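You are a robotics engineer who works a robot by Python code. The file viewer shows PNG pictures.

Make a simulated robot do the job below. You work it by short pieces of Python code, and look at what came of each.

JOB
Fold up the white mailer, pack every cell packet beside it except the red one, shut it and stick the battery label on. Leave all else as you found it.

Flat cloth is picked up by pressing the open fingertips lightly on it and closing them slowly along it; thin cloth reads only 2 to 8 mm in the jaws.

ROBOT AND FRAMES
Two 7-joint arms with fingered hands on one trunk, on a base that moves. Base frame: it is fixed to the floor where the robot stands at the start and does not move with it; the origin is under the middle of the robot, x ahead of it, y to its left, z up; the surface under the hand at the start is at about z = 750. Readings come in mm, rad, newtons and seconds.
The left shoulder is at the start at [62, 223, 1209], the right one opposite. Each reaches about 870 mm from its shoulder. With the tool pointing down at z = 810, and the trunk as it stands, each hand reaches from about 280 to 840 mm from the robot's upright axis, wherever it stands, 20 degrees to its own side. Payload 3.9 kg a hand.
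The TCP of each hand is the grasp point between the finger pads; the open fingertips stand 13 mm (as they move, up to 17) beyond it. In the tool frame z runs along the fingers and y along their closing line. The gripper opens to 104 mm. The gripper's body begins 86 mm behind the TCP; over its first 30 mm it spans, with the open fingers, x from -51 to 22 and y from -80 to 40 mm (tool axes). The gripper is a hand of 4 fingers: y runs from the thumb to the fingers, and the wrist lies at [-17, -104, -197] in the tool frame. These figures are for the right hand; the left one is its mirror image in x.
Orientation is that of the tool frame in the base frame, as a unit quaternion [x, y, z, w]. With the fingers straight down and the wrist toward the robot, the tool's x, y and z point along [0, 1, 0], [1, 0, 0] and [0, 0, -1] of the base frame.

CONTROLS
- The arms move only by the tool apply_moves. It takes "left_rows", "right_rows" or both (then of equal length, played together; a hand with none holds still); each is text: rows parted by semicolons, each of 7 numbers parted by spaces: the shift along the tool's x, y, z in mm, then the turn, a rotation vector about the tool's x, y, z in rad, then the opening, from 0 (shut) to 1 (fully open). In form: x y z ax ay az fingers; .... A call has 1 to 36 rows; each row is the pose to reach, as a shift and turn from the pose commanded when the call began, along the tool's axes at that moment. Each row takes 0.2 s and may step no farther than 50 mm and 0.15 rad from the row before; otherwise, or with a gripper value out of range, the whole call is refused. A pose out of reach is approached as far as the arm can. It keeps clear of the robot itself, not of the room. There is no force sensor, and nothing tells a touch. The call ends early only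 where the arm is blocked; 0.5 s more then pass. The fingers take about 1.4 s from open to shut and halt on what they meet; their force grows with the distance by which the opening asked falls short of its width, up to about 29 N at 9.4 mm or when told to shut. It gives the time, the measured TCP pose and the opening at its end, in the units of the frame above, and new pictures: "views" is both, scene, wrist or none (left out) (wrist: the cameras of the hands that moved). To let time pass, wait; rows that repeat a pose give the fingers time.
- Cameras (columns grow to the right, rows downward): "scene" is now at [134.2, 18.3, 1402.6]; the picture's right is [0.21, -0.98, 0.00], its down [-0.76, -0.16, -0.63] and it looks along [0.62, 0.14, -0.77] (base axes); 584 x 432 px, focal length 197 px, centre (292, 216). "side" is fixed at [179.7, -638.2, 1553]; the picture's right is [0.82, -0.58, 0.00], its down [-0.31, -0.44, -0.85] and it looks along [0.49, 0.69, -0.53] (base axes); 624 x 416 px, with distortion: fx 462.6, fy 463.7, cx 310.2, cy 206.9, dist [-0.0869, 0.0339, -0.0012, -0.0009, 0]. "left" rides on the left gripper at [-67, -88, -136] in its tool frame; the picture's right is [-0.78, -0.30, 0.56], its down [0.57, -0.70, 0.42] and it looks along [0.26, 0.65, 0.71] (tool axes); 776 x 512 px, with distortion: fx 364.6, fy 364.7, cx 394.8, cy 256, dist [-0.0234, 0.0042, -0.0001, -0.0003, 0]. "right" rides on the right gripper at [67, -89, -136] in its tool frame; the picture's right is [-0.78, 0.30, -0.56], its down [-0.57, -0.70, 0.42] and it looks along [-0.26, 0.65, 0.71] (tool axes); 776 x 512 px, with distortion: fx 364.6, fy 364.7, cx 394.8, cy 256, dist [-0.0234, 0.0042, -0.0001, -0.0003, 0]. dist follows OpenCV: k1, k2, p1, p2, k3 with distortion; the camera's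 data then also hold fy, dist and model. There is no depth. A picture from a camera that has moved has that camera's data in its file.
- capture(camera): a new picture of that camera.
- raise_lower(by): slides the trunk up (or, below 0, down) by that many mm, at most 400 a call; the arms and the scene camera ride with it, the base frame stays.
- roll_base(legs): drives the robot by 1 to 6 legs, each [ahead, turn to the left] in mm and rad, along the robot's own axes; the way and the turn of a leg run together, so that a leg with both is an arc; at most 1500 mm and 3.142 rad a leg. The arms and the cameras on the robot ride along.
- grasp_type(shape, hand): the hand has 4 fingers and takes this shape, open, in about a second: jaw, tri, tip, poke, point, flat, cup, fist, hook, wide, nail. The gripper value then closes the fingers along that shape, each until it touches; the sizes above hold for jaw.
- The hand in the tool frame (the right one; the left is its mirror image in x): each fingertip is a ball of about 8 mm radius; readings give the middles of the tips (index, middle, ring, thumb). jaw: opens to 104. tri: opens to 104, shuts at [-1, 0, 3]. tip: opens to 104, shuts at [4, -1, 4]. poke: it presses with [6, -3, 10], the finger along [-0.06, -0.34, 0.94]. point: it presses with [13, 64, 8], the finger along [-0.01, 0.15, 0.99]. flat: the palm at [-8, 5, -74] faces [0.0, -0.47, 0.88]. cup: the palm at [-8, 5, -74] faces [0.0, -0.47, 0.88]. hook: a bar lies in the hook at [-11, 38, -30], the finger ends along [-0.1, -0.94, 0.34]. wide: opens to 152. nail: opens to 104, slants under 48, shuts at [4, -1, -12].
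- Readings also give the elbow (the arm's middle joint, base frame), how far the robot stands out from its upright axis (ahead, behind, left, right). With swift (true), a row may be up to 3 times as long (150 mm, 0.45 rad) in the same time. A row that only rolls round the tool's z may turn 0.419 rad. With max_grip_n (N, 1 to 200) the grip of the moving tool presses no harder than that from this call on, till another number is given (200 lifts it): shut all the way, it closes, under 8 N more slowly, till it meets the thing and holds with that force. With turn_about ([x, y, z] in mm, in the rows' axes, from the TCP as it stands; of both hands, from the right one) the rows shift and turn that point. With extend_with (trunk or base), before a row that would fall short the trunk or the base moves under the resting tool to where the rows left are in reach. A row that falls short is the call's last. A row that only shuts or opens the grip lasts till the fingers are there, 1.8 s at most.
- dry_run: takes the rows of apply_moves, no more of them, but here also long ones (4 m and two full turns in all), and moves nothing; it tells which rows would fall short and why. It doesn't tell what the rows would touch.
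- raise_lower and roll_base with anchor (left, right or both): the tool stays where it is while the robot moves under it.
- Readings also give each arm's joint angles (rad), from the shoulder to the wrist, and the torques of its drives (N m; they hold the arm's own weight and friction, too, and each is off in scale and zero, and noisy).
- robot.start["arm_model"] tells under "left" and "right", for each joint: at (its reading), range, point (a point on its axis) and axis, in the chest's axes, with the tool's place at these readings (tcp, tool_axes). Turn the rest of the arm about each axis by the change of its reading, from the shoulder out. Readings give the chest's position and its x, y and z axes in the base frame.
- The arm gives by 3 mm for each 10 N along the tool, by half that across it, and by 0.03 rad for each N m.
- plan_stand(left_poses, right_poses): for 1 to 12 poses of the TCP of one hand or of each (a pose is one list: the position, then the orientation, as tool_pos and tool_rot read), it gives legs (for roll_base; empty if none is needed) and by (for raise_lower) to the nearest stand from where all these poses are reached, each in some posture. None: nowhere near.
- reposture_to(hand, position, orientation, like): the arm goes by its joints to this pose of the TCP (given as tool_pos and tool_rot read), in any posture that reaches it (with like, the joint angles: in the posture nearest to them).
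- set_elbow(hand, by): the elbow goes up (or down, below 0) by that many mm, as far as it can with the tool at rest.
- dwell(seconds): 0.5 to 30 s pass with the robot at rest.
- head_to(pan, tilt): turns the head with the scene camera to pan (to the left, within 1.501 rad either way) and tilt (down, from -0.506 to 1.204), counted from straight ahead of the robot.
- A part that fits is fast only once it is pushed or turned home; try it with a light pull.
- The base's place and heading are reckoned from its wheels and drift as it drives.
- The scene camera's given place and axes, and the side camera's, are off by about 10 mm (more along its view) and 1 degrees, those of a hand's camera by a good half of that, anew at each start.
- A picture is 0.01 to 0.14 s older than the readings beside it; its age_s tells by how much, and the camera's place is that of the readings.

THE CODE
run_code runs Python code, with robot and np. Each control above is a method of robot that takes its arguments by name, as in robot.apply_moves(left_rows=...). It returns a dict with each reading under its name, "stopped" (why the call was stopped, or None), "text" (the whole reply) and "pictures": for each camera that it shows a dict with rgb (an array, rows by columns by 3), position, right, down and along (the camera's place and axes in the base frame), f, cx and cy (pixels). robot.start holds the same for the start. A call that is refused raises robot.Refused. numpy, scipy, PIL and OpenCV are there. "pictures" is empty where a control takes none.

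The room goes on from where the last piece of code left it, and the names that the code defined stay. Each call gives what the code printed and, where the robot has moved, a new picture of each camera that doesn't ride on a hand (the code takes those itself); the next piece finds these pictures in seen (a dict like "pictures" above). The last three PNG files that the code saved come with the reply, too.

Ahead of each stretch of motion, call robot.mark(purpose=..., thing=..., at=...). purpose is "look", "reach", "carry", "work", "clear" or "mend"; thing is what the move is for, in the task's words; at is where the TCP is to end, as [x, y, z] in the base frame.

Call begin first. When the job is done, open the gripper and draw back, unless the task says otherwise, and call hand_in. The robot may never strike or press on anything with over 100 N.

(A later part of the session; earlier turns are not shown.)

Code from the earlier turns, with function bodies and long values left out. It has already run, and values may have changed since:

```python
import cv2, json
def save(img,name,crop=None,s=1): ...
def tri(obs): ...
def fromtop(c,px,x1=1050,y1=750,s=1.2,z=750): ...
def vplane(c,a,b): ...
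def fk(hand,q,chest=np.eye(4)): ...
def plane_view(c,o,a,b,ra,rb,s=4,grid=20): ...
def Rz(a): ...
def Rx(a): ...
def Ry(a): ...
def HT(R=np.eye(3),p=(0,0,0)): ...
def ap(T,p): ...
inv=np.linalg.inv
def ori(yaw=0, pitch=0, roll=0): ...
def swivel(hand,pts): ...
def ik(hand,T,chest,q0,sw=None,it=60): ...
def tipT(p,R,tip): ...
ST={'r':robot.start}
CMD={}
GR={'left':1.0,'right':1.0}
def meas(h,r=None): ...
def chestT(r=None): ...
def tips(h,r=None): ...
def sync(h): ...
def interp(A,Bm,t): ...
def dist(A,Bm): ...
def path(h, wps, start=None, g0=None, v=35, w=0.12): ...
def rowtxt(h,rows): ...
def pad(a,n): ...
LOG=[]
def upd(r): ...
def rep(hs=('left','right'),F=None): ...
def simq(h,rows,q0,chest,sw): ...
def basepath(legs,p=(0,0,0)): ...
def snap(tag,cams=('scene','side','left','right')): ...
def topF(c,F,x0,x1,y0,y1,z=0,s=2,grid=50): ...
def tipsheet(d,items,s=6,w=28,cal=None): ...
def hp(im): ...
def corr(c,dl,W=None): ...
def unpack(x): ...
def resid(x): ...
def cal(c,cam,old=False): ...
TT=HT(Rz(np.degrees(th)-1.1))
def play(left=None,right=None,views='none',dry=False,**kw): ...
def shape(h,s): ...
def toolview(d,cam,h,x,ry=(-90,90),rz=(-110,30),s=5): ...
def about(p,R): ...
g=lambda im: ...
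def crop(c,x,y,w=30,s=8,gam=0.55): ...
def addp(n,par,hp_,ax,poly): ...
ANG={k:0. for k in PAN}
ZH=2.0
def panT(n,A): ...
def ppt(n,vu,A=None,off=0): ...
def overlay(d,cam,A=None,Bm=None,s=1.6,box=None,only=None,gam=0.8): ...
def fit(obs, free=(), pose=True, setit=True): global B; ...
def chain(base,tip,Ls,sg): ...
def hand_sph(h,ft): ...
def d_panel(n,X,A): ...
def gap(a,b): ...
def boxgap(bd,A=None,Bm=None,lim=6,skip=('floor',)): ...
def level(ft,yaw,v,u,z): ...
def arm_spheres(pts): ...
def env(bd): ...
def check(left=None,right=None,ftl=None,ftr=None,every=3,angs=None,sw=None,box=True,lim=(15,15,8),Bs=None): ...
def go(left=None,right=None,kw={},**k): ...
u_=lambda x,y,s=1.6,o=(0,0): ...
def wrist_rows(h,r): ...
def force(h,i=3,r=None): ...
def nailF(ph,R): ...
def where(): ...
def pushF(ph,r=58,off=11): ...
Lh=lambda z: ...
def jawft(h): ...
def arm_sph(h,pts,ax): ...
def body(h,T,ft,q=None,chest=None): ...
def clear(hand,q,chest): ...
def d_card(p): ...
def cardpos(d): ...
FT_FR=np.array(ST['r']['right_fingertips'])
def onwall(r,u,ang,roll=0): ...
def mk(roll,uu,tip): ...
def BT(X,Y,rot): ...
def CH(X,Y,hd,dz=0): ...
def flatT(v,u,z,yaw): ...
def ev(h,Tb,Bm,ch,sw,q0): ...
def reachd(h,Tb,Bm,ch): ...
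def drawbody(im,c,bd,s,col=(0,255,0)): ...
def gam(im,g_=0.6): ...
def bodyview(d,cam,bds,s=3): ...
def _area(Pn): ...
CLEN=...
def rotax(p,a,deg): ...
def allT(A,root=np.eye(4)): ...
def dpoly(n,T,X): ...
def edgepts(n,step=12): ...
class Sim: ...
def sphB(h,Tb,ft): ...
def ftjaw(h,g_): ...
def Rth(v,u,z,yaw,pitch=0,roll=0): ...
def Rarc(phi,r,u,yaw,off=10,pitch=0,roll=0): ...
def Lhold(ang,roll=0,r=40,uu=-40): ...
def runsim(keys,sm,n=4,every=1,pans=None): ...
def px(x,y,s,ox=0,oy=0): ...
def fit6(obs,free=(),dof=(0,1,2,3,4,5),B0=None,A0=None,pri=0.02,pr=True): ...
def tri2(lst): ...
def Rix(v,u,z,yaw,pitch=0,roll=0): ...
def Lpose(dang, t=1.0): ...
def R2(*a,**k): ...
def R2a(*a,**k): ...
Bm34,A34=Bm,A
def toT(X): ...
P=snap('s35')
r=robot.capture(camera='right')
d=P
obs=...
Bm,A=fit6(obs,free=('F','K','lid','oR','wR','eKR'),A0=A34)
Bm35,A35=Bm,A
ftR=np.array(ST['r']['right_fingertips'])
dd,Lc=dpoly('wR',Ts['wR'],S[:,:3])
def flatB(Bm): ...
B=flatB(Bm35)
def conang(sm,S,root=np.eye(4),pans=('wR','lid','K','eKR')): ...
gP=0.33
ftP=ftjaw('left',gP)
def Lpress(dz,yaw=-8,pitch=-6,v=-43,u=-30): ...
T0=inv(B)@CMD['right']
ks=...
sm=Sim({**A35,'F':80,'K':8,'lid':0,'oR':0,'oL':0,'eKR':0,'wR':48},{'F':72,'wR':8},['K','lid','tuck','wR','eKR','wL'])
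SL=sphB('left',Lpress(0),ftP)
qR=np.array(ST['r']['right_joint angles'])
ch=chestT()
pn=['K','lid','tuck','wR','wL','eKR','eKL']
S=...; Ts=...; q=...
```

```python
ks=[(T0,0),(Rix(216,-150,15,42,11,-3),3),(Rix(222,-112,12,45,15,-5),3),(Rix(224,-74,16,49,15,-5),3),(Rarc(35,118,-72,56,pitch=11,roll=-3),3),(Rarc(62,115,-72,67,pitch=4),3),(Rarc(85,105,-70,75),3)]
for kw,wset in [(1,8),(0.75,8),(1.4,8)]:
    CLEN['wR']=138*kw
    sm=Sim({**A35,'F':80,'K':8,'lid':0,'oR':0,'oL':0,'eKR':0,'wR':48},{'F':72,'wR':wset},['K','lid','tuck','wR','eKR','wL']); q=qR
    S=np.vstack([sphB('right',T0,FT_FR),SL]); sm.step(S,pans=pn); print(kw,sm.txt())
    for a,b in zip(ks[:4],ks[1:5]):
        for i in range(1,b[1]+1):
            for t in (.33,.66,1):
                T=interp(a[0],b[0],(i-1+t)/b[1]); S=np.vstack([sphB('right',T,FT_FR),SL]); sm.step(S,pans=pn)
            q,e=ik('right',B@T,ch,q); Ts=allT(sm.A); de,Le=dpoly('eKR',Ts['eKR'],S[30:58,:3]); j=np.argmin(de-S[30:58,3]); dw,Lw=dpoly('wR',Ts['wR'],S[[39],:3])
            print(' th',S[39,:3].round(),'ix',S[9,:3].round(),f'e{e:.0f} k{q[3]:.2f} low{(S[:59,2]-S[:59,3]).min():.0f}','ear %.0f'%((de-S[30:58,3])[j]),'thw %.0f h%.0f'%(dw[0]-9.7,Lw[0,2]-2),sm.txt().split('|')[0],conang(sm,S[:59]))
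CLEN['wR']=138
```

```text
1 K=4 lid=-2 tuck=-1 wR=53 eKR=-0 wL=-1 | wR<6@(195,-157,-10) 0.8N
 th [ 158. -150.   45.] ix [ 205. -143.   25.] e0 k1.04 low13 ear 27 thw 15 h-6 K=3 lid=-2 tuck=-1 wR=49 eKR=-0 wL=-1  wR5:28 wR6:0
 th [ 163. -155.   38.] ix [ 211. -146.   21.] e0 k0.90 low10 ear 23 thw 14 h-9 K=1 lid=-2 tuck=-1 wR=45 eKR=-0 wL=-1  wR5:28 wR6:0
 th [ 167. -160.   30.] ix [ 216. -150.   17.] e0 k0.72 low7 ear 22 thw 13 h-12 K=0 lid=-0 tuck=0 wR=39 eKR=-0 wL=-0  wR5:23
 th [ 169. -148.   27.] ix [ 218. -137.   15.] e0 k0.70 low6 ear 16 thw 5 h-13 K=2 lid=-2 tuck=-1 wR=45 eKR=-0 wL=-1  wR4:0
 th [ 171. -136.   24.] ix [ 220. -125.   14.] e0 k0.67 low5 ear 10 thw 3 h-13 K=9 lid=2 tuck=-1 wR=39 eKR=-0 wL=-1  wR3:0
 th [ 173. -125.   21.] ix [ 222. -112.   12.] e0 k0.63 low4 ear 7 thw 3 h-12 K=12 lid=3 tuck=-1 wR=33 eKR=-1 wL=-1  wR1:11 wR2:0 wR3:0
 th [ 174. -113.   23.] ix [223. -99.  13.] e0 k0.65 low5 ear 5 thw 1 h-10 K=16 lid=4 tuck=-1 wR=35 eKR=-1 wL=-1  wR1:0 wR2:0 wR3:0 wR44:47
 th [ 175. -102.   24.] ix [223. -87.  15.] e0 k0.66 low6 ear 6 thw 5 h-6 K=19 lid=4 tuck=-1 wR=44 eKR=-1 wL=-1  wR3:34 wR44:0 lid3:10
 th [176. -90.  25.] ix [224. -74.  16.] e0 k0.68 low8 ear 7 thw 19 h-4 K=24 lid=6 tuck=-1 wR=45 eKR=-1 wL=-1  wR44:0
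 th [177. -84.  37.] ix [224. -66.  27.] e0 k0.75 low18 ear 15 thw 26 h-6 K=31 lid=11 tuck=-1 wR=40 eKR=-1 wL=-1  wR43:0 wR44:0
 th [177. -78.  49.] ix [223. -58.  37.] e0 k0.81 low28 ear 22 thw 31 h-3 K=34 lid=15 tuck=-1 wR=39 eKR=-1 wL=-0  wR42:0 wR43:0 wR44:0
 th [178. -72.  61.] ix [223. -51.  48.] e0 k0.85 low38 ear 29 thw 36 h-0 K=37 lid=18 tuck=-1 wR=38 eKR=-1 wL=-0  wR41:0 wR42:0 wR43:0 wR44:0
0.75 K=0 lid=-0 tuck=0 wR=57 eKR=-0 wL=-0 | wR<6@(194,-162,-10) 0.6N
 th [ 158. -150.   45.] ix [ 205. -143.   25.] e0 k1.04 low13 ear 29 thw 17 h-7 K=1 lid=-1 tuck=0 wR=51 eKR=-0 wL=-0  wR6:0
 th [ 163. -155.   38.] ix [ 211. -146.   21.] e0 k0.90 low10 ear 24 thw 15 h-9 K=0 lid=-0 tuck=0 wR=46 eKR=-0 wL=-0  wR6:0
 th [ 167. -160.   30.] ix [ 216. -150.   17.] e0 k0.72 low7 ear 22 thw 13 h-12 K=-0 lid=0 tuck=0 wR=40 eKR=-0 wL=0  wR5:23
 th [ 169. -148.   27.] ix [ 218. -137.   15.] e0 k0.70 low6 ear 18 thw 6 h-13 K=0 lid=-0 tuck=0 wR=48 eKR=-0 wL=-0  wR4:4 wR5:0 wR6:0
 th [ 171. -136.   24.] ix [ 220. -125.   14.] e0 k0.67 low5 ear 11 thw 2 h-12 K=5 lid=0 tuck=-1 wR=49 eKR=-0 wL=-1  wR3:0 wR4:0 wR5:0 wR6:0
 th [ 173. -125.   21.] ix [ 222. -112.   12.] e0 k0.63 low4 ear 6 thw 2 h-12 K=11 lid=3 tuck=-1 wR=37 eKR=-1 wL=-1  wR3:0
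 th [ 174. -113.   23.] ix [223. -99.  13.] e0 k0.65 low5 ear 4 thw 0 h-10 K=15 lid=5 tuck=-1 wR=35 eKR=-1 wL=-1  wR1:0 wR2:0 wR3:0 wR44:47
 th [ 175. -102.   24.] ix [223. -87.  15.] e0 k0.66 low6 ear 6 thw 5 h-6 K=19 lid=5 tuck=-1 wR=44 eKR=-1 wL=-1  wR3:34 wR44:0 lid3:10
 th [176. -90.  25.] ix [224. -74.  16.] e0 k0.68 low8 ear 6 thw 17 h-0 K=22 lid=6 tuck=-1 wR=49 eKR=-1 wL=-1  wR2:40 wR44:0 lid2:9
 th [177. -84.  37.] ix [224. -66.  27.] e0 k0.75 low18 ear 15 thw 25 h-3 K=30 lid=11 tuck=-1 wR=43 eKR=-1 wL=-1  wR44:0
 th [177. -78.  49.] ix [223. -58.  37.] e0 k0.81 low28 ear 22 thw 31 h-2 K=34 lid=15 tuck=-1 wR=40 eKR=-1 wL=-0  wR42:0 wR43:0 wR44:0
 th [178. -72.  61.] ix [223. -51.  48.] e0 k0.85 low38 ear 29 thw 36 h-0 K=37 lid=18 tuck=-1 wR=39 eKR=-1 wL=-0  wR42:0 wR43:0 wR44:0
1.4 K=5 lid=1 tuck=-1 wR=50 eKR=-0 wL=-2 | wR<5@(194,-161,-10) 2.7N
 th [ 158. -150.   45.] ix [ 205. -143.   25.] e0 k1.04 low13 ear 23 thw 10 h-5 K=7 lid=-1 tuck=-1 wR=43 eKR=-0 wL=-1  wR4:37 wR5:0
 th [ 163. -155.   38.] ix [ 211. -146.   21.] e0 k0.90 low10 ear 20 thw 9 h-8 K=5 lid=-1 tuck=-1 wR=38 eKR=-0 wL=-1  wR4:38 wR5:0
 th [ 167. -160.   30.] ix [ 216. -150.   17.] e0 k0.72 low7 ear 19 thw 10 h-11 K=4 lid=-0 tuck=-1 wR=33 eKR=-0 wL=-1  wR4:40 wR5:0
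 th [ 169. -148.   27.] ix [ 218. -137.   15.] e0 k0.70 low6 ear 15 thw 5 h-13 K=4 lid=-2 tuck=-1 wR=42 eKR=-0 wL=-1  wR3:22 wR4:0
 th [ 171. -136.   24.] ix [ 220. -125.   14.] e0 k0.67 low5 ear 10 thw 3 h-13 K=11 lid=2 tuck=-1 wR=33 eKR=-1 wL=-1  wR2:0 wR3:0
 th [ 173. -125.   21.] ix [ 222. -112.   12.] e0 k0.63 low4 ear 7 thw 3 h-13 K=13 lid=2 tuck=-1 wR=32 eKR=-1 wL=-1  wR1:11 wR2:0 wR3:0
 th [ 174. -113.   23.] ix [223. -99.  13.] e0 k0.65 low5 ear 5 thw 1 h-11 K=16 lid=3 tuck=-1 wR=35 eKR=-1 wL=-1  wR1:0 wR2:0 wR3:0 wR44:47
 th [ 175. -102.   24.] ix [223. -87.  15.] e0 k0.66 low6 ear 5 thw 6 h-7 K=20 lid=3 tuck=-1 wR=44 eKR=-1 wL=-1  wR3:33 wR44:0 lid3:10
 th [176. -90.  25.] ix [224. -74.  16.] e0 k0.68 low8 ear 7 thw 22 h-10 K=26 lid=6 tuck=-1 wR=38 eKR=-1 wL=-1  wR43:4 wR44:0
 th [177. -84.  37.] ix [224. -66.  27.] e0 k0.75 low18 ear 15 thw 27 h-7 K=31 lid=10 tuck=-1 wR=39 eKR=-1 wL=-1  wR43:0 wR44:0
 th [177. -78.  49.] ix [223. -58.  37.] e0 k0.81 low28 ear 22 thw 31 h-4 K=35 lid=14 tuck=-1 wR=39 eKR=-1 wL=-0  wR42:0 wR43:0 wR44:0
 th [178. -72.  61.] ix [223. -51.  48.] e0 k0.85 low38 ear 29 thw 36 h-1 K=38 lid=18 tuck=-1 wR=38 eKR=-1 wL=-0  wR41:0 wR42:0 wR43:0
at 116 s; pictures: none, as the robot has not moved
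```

```python
TL0=CMD['left'].copy()
def Ltip(t):
    T=B@about((0,122,0),Rx(-8.8*t))@about((-77,0,2),Ry(-15*t))@inv(B)@TL0
    return T
print(inv(B)@Ltip(1))
ks=[(T0,0,0),(Rix(214,-150,20,42,9,-2),0.8,3),(Rix(220,-132,12,44,14,-4),1,2),(Rix(223,-100,12,47,15,-5),1,2),(Rix(224,-68,15,49,15,-5),1,2)]
root1=HT(Ry(2.0)@Rx(-6.5),(0,5,22)); root0=inv(B)@Bm35
sm=Sim({**A35,'F':80,'wR':45},{'F':72,'wR':8},['K','lid','tuck','wR','eKR','wL','oR','pitch']); q=qR; L=[];R=[]
pn=['floor','K','lid','tuck','wR','wL','eKR','eKL','oR','iR']
for a,b in zip(ks[:-1],ks[1:]):
    for i in range(1,b[2]+1):
        for t in (.33,.66,1):
            f=(i-1+t)/b[2]; T=interp(a[0],b[0],f); tt=a[1]+(b[1]-a[1])*f; root=interp(root0,root1,tt); S=sphB('right',T,FT_FR); sm.step(S,root,pans=pn)
        L.append((Ltip(tt),0.)); R.append((B@T,1.))
        q,e=ik('right',B@T,ch,q); Ts=allT(sm.A,root); de,Le=dpoly('eKR',Ts['eKR'],S[30:58,:3]); j=np.argmin(de-S[30:58,3]); dw,Lw=dpoly('wR',Ts['wR'],S[[39],:3])
        print(' th',S[39,:3].round(),'ix',S[9,:3].round(),'hinge %.0f'%ap(Ts['lid'],np.array([[220,-107.5,2]]))[0,2],f'k{q[3]:.2f} low{(S[:59,2]-S[:59,3]).min():.0f}','ear %.0f h%.0f'%((de-S[30:58,3])[j],Le[j,2]),'thw %.0f h%.0f'%(dw[0]-9.7,Lw[0,2]-2),sm.txt(),conang(sm,S[:59],root))
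print(check(L,R,ftr=FT_FR,ftl=np.array(ST['r']['left_fingertips']),box=False)); print(play(L,R,dry=True)['text'][:200])
```

```text
[[  0.3   0.9   0.2 -82.6]
 [  0.9  -0.3  -0.2 -30.3]
 [ -0.1   0.2  -1.   63.4]
 [  0.    0.    0.    1. ]]
 th [ 157. -150.   47.] ix [ 204. -143.   27.] hinge 23 k1.05 low14 ear 11 h20 thw 11 h-7 K=2 lid=-3 tuck=-1 wR=34 eKR=-1 wL=-1 oR=-6 pitch=0 | wR<5@(195,-159,-10) 0.6N wR4:41 wR5:0
 th [ 162. -155.   43.] ix [ 209. -147.   25.] hinge 23 k0.95 low13 ear 9 h10 thw 12 h-11 K=0 lid=-2 tuck=-1 wR=26 eKR=-1 wL=2 oR=-6 pitch=0 | wR<5@(198,-163,-10) 0.4N wR5:5
 th [ 166. -160.   38.] ix [ 214. -150.   23.] hinge 28 k0.81 low12 ear 14 h-2 thw 14 h-13 K=1 lid=-2 tuck=-0 wR=16 eKR=-1 wL=3 oR=-6 pitch=1 | wR<5@(202,-166,-10) 0.2N wR5:13
 th [ 168. -152.   31.] ix [ 217. -141.   18.] hinge 30 k0.72 low8 ear 16 h-12 thw 12 h-19 K=1 lid=-3 tuck=0 wR=15 eKR=-1 wL=3 oR=-6 pitch=1 | wR<3@(196,-168,-9) 0.2N wR3:39
 th [ 171. -144.   23.] ix [ 220. -132.   13.] hinge 32 k0.60 low4 ear 21 h18 thw 14 h-23 K=1 lid=-3 tuck=0 wR=12 eKR=-1 wL=4 oR=-6 pitch=1 | wR<3@(198,-159,-11) 0.1N wR3:0
 th [ 173. -129.   22.] ix [ 222. -116.   12.] hinge 32 k0.60 low4 ear 14 h-12 thw 12 h-22 K=1 lid=-2 tuck=-1 wR=17 eKR=-1 wL=2 oR=-6 pitch=1 | wR<3@(200,-143,-11) 0.3N wR3:0
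 th [ 175. -115.   21.] ix [ 223. -100.   12.] hinge 40 k0.60 low4 ear 8 h19 thw 12 h-21 K=4 lid=-1 tuck=-1 wR=17 eKR=-1 wL=-1 oR=-6 pitch=1 | wR<3@(202,-127,-11) 0.5N wR1:1 wR2:0 wR3:0
 th [175. -99.  23.] ix [224. -84.  14.] hinge 48 k0.65 low5 ear 4 h16 thw 12 h-19 K=7 lid=-2 tuck=-1 wR=23 eKR=-1 wL=-1 oR=-6 pitch=1 | lid<3@(202,-114,-9) 0.0N; wR<44@(170,-157,-15) 0.8N wR3:0 wR44:35 lid3:34
 th [176. -84.  24.] ix [224. -68.  15.] hinge 58 k0.69 low7 ear 1 h-7 thw 21 h-12 K=12 lid=-3 tuck=-1 wR=32 eKR=-3 wL=-1 oR=-6 pitch=0 | lid<2@(194,-111,-11) 0.0N; wR<44@(173,-139,-18) 0.9N; eKR<31@(152,-175,-9) 1.5N wR2:15 wR44:0 lid2:17 eKR31:60 eKR42:141
 2 hh(185, i1, cam) | l e0 sw14 j6 -1.1 j7 1.6 env(111, 82, 48.9)  | r e0 sw99 j6 0.5 j7 0.9 env(131, 116, 12.0) 
 5 hh(169, cam, arm) | l e0 sw14 j6 -1.1 j7 1.7 env(108, 78, 53.6)  | r e0 sw86 j6 0.7 j7 0.7 env(103, 131, 4.1) 
 8 hh(150, i1, cam) | l e0 sw14 j6 -1.1 j7 1.7 env(108, 78, 53.6)  | r e0 sw86 j6 0.6 j7 0.7 env(105, 152, 6.7) 
True
DRY 9 ['every row is in reach']
every row is in reach
left fingertips at the last pose, as now bent (base frame): [[630.0, 298.0, 864.0], [616.0, 312.0, 862.0], [601.0, 325.0, 863.0], [612.0, 295.0, 863.0]]
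right fingertips at the l
at 116 s; pictures: scene, side
```

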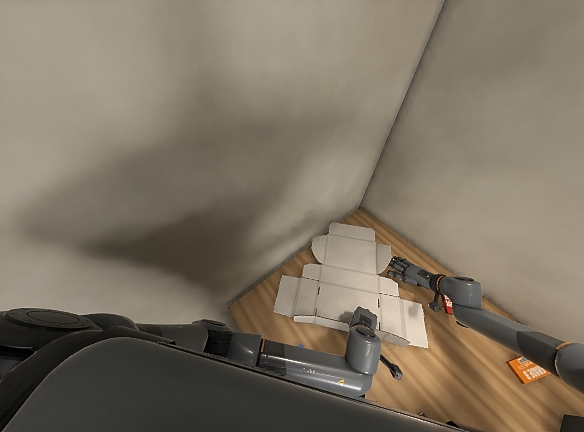

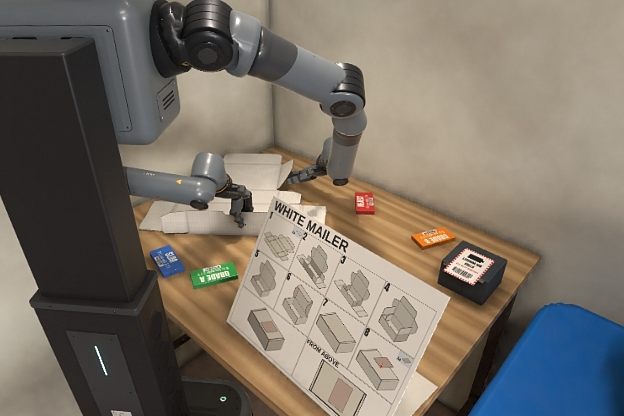

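```python
R[5]=(B@Rix(224,-116,12,45.5,14.5,-4.5),1.); R[6]=(B@Rix(228,-98,12,47,15,-5),1.)
robot.mark(purpose='work',thing='lid of the white mailer: tip the blank and slide the fingers under',at=R[6][0][:3,3].tolist())
play(L[:7],R[:7]); rep()
P=snap('s36'); A={**ANG,'K':4,'lid':-1,'wR':17,'F':80,'oR':-3}; Br=B@root1
save(overlay(P,'left',A,Br,s=1.5),'a.png'); save(overlay(P,'right',A,Br,s=1.5),'b.png'); save(overlay(P,'scene',A,Br,s=5)[900:1900,1200:2500],'c.png')
```

```text
left jaw w 5.6 tcp [-83.  -31.2  61.7] err [-0.4 -1.  -1.7] 0.004 sw 14 clr 165 80 q [0.173, 0.117, -1.587, 1.445, -0.728, -1.121, 1.667]
   tips [[-74.7, -42.5, 61.2], [-71.1, -23.6, 58.8], [-70.6, -3.2, 60.4], [-86.4, -29.7, 60.2]]
right flat w 0.0 tcp [ 183.3 -176.4  -33.5] err [-1.9 -1.3  0.4] 0.003 sw 83 clr 103 398 q [0.456, 0.688, -1.271, 0.569, 0.077, 0.677, 0.707]
   tips [[226.7, -99.2, 12.3], [255.0, -111.1, 12.6], [268.9, -136.4, 18.4], [178.7, -114.0, 22.8]]
at 118 s; pictures: scene, side, a.png, b.png, c.png
```

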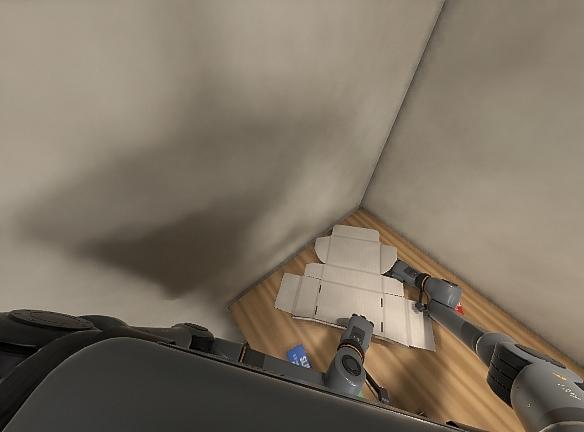

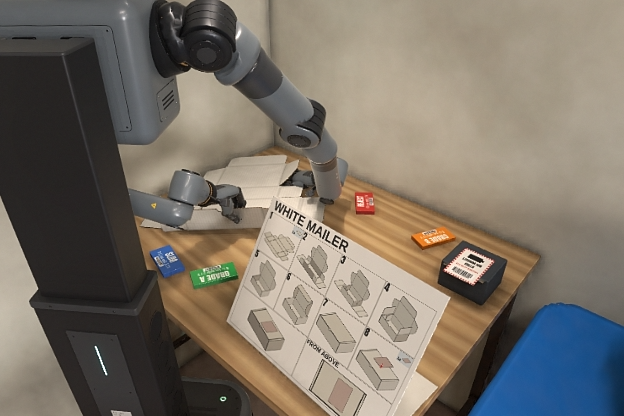

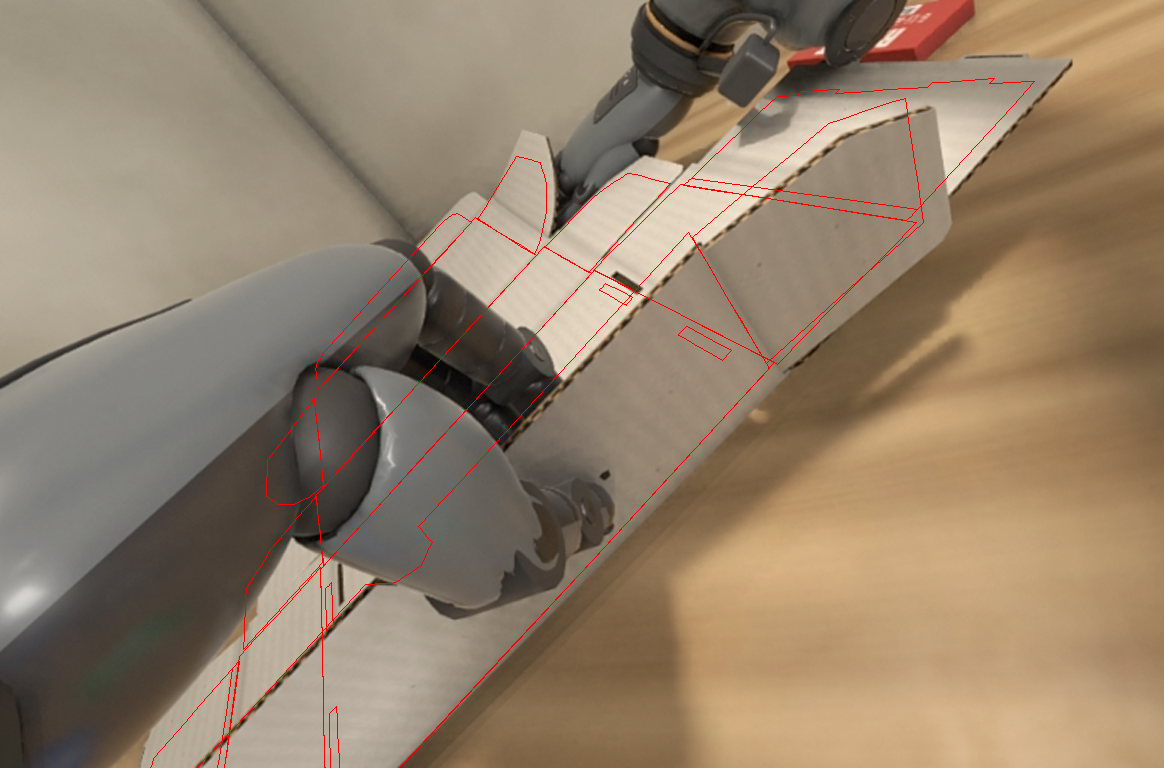

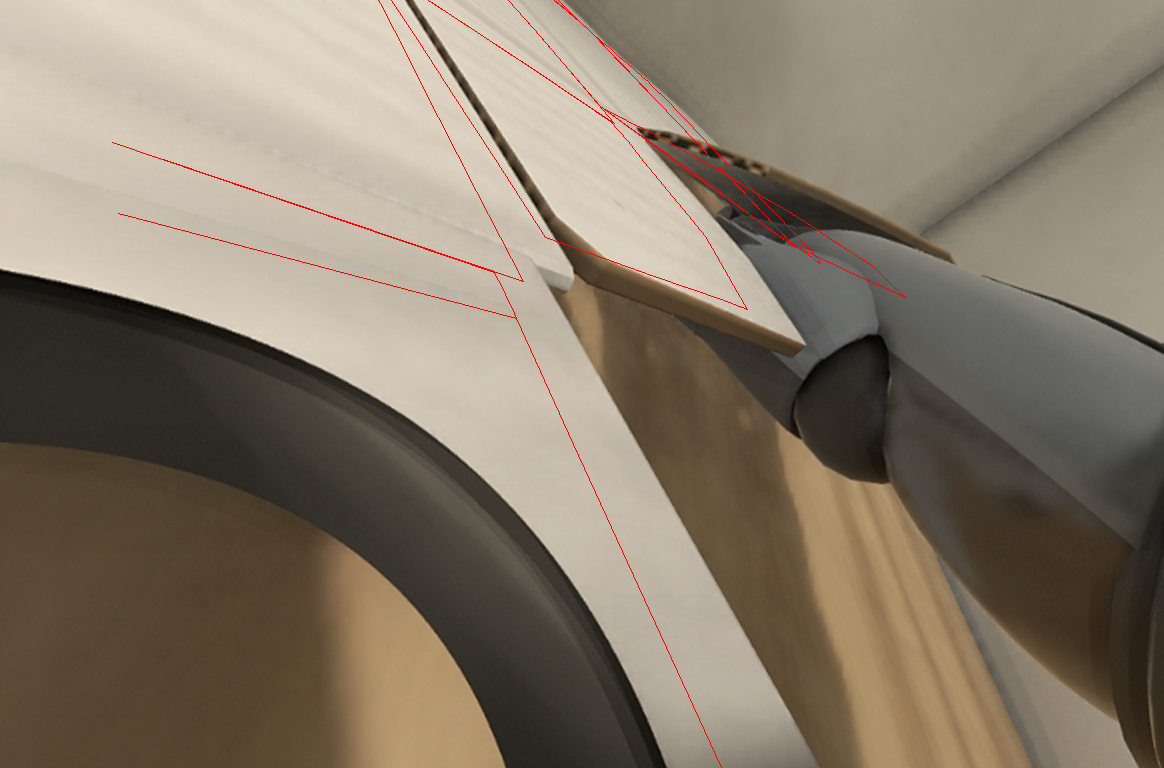

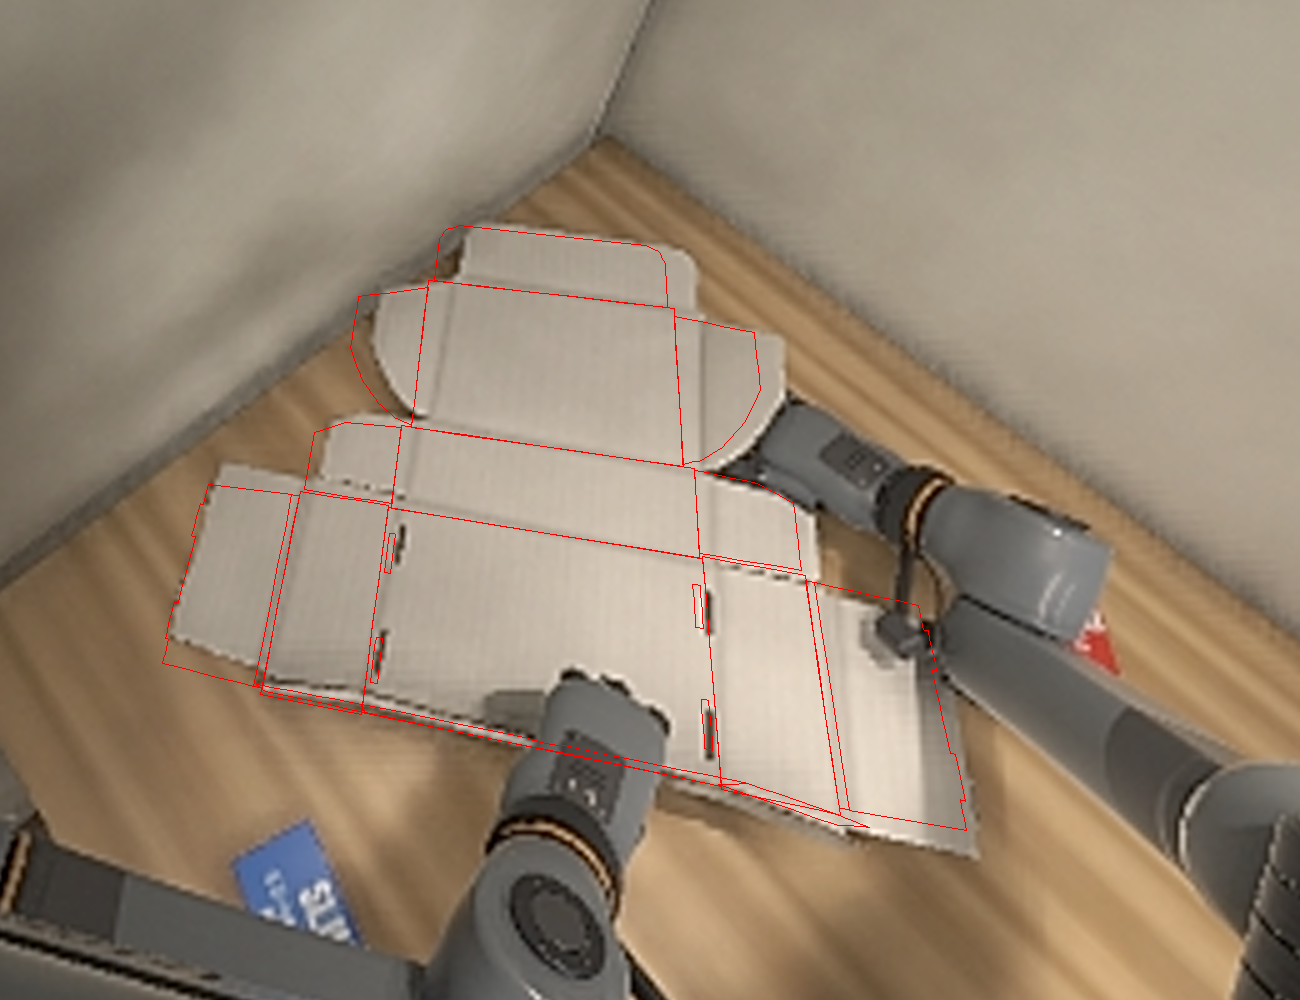

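```python
d=P
def sc(x,y): return px(x,y,5,1200,900)
obs=[(d,'right','eKR',(129,-186.5),px(803,350,1.5)),(d,'right','lid',(148,-107.5),px(641,131,1.5)),(d,'right','oR',(77,-190),px(572,283,1.5)),
(d,'left','wR',(267,-169),px(523,130,1.5)),(d,'left','wR',(213,-169),px(547,137,1.5)),(d,'left','eKR',(129,-186.5),px(649,156,1.5)),(d,'left','iR',(-70,-265.5),px(1072,61,1.5)),
(d,'left','F',(-146.5,-115.5),px(700,244,1.5)),(d,'left','floor',(55,-112),px(613,275,1.5)),(d,'left','floor',(24,-112),px(640,290,1.5)),(d,'left','lid',(148,-107.5),px(550,234,1.5)),(d,'left','floor',(-75.5,-115.5),px(785,372,1.5)),
(d,'scene','iL',(70,265.5),sc(222,464)),(d,'scene','iL',(-70,265.5),sc(169,637)),(d,'scene','iR',(-70,-265.5),sc(979,857)),(d,'scene','wR',(267,-169),sc(783,339)),(d,'scene','floor',(39.5,112),sc(399,544)),(d,'scene','floor',(-39.5,112),sc(381,652)),(d,'scene','floor',(-39.5,-112),sc(709,734)),(d,'scene','floor',(39.5,-112),sc(707,612))]
Bm,A=fit6(obs,free=('F','K','lid','oR','oL','wR','eKR'),A0={**A35,'K':4,'wR':17,'F':80})
Bm36,A36=Bm,A
Ts=allT(A,inv(B)@Bm)
for n,vu in [('wR',(267,-169)),('wR',(213,-169)),('lid',(213,-107.5)),('eKR',(129,-186.5)),('iR',(70,-265.5)),('floor',(-75.5,-118)),('floor',(-75.5,118)),('floor',(75.5,118)),('floor',(75.5,-118)),('wL',(267,169)),('iL',(70,265.5)),('tuck',(360,85)),('tuck',(360,-85))]:
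    print(n,vu,ap(Ts[n],np.array([[*vu,ZH]]))[0])
print(ap(inv(Bm)@meas('right'),FT_FR))
qR=np.array(ST['r']['right_joint angles']); bR=body('right',meas('right'),FT_FR,qR,chestT()); print(boxgap(bR,A,Bm,lim=15))
save(overlay(P,'scene',A,Bm,s=5)[900:1900,1200:2500],'a.png'); save(overlay(P,'side',A,Bm,s=4)[400:1100,500:1600],'c.png')
```

```text
pose [ 4.7 -1.9 20.8 -7.4 -1.3 -3.3] {'F': 83.8, 'K': 1.3, 'lid': -3.5, 'oR': 0.0, 'oL': 1.9, 'wR': 27.8, 'eKR': -0.6} res [-0.6  0.4 -3.  -1.6  0.5  0.5  1.6  0.1 -0.7 -1.7 -3.1 -2.2  0.5 -0.1 -0.   0.1  1.  -2.3  1.2  0.  -1.   0.2 -1.7  1.3  1.1 -0.5  1.1 -0.4 -0.1 -1.  -0.2 -0.9  0.9 -0.6  0.7 -1.2  0.6 -0.8  0.9
 -0.2]
wR (267, -169) [ 262.1 -173.9   75.2]
wR (213, -169) [ 208.2 -170.6   76. ]
lid (213, -107.5) [ 210.8 -120.4   40.5]
eKR (129, -186.5) [ 122.3 -193.6   50.2]
iR (70, -265.5) [  58.7 -268.5   58.7]
floor (-75.5, -118) [ -77.7 -114.1   36.3]
floor (-75.5, 118) [-63.6 119.5   5.8]
floor (75.5, 118) [ 87.1 110.8   9.2]
floor (75.5, -118) [  73.  -122.8   39.7]
wL (267, 169) [281.2 149.9   3.9]
iL (70, 265.5) [ 90.3 257.7  -5.1]
tuck (360, 85) [369.   61.   13.3]
tuck (360, -85) [ 358.8 -107.3   35.3]
[[ 226.4  -82.1  -24.4]
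 [ 255.9  -92.1  -26.2]
 [ 271.3 -117.   -24. ]
 [ 179.  -100.5  -16.2]]
{'lid': (-8.0, 'i1'), 'eKR': (4.8, 'palm'), 'wR': (-8.1, 'i1'), 'oR': (9.4, 'cam'), 'sR': (5.1, 'cam'), 'iR': (-5.7, 'arm')}
at 118 s; pictures: a.png, c.png
```

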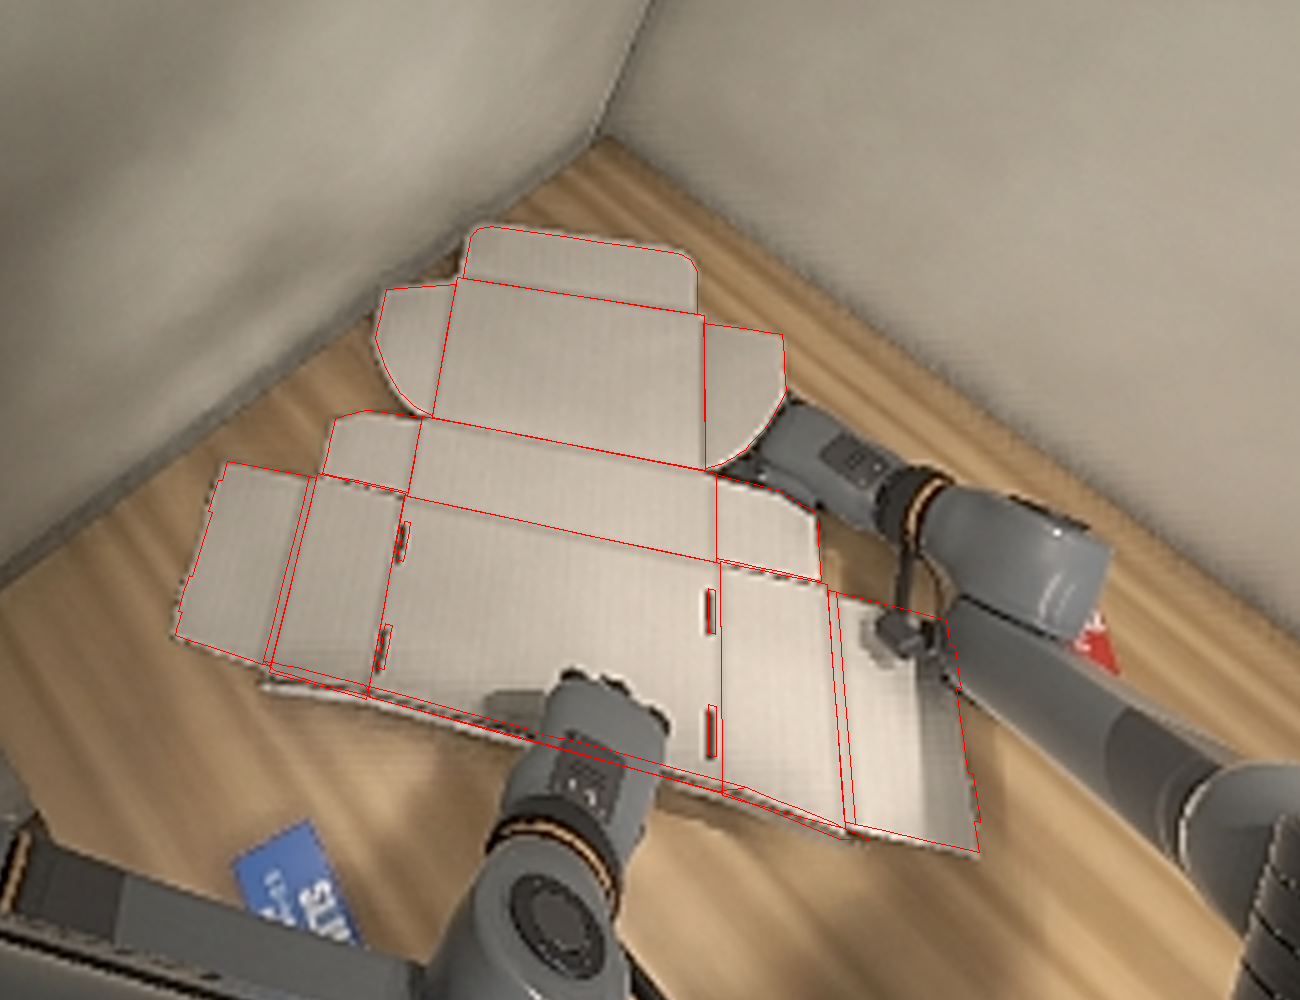

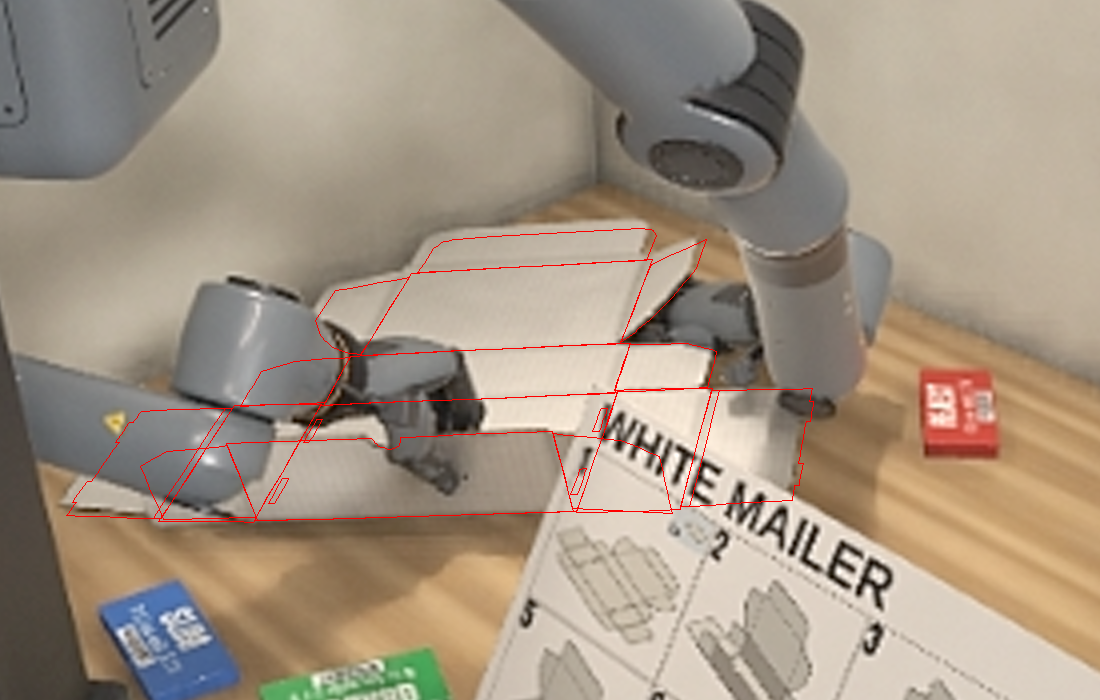

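```python
Bold=B.copy(); B=B@HT(Rz(-3.3),(4.9,-2.7,0)); where()
Lflat=Bold@about((-77,0,2),Ry(-7))@inv(Bold)@TL0; Lflat[2,3]-=3
print(inv(B)@Lflat)
pv=dict(yaw=-10,pitch=-6,v=-43,u=-30)
L=path('left',[(Lflat,0.,9),(B@Lpress(20,**pv),gP,10),(B@Lpress(3,**pv),gP,9),(B@Lpress(-9,**pv),gP,6)])
print(len(L))
Ra=B@Rix(230,-66,18,52,14,-5)
R=path('right',[(Ra,1.,5)]); print(len(R), ap(inv(B)@Ra,FT_FR))
go(L,R,ftr=FT_FR,ftl=ftP,box=False) if robot.mark(purpose='work',thing='white mailer: set it down and hold its floor',at=L[-1][0][:3,3].tolist()) is None or True else None
P=snap('s37'); A={**ANG,'K':24,'lid':6,'wR':42,'F':82,'oR':0}
save(overlay(P,'left',A,s=1.5),'a.png'); save(overlay(P,'right',A,s=1.5),'b.png'); save(overlay(P,'scene',A,s=5)[900:1900,1200:2500],'c.png'); print(force('left',1))
```

```text
T pos [713.6 249.2 801. ] rot 35.2
[[  0.3   1.    0.  -80. ]
 [  1.   -0.3  -0.  -40.1]
 [ -0.    0.   -1.   36.8]
 [  0.    0.    0.    1. ]]
11
4 [[230.  -66.   18.1]
 [259.8 -75.2  18. ]
 [275.9 -99.1  23.9]
 [183.1 -84.5  28.3]]
 2 hh(141, i1, cam) | l e0 sw13 j6 -1.2 j7 1.5 env(110, 99, 30.7)  | r e0 sw86 j6 0.6 j7 0.7 env(109, 140, 8.5) 
 5 hh(134, i1, cam) | l e0 sw11 j6 -1.2 j7 1.4 env(129, 110, 23.6)  | r e0 sw87 j6 0.6 j7 0.7 env(112, 140, 10.0) 
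 8 hh(134, i0, cam) | l e0 sw11 j6 -1.2 j7 1.4 env(141, 115, 5.7)  | r e0 sw87 j6 0.6 j7 0.7 env(112, 140, 10.0) 
10 hh(135, i0, cam) | l e0 sw11 j6 -1.1 j7 1.4 env(144, 117, -6.3)  | r e0 sw87 j6 0.6 j7 0.7 env(112, 140, 10.0) 
DRY 11 ['every row is in reach']
left jaw w 34.9 tcp [-67.7 -37.2  18.5] err [ 1.4 -1.   9.6] 0.020 sw 22 clr 158 89 q [0.33, -0.026, -1.567, 1.276, -0.255, -1.183, 1.564]
   tips [[-48.2, -50.5, 14.1], [-44.2, -30.7, 13.2], [-38.3, -10.2, 14.7], [-94.3, -33.0, 18.0]]
right flat w 95.7 tcp [ 192.8 -146.4  -26.7] err [-0.6  0.7 -0.4] 0.007 sw 87 clr 110 381 q [0.466, 0.726, -1.278, 0.66, 0.037, 0.627, 0.74]
   tips [[229.8, -66.3, 18.4], [259.0, -74.7, 18.1], [275.1, -98.6, 24.0], [184.7, -85.0, 28.0]]
[-13.8   0.1  -6.9]
at 121 s; pictures: scene, side, a.png, b.png, c.png
```

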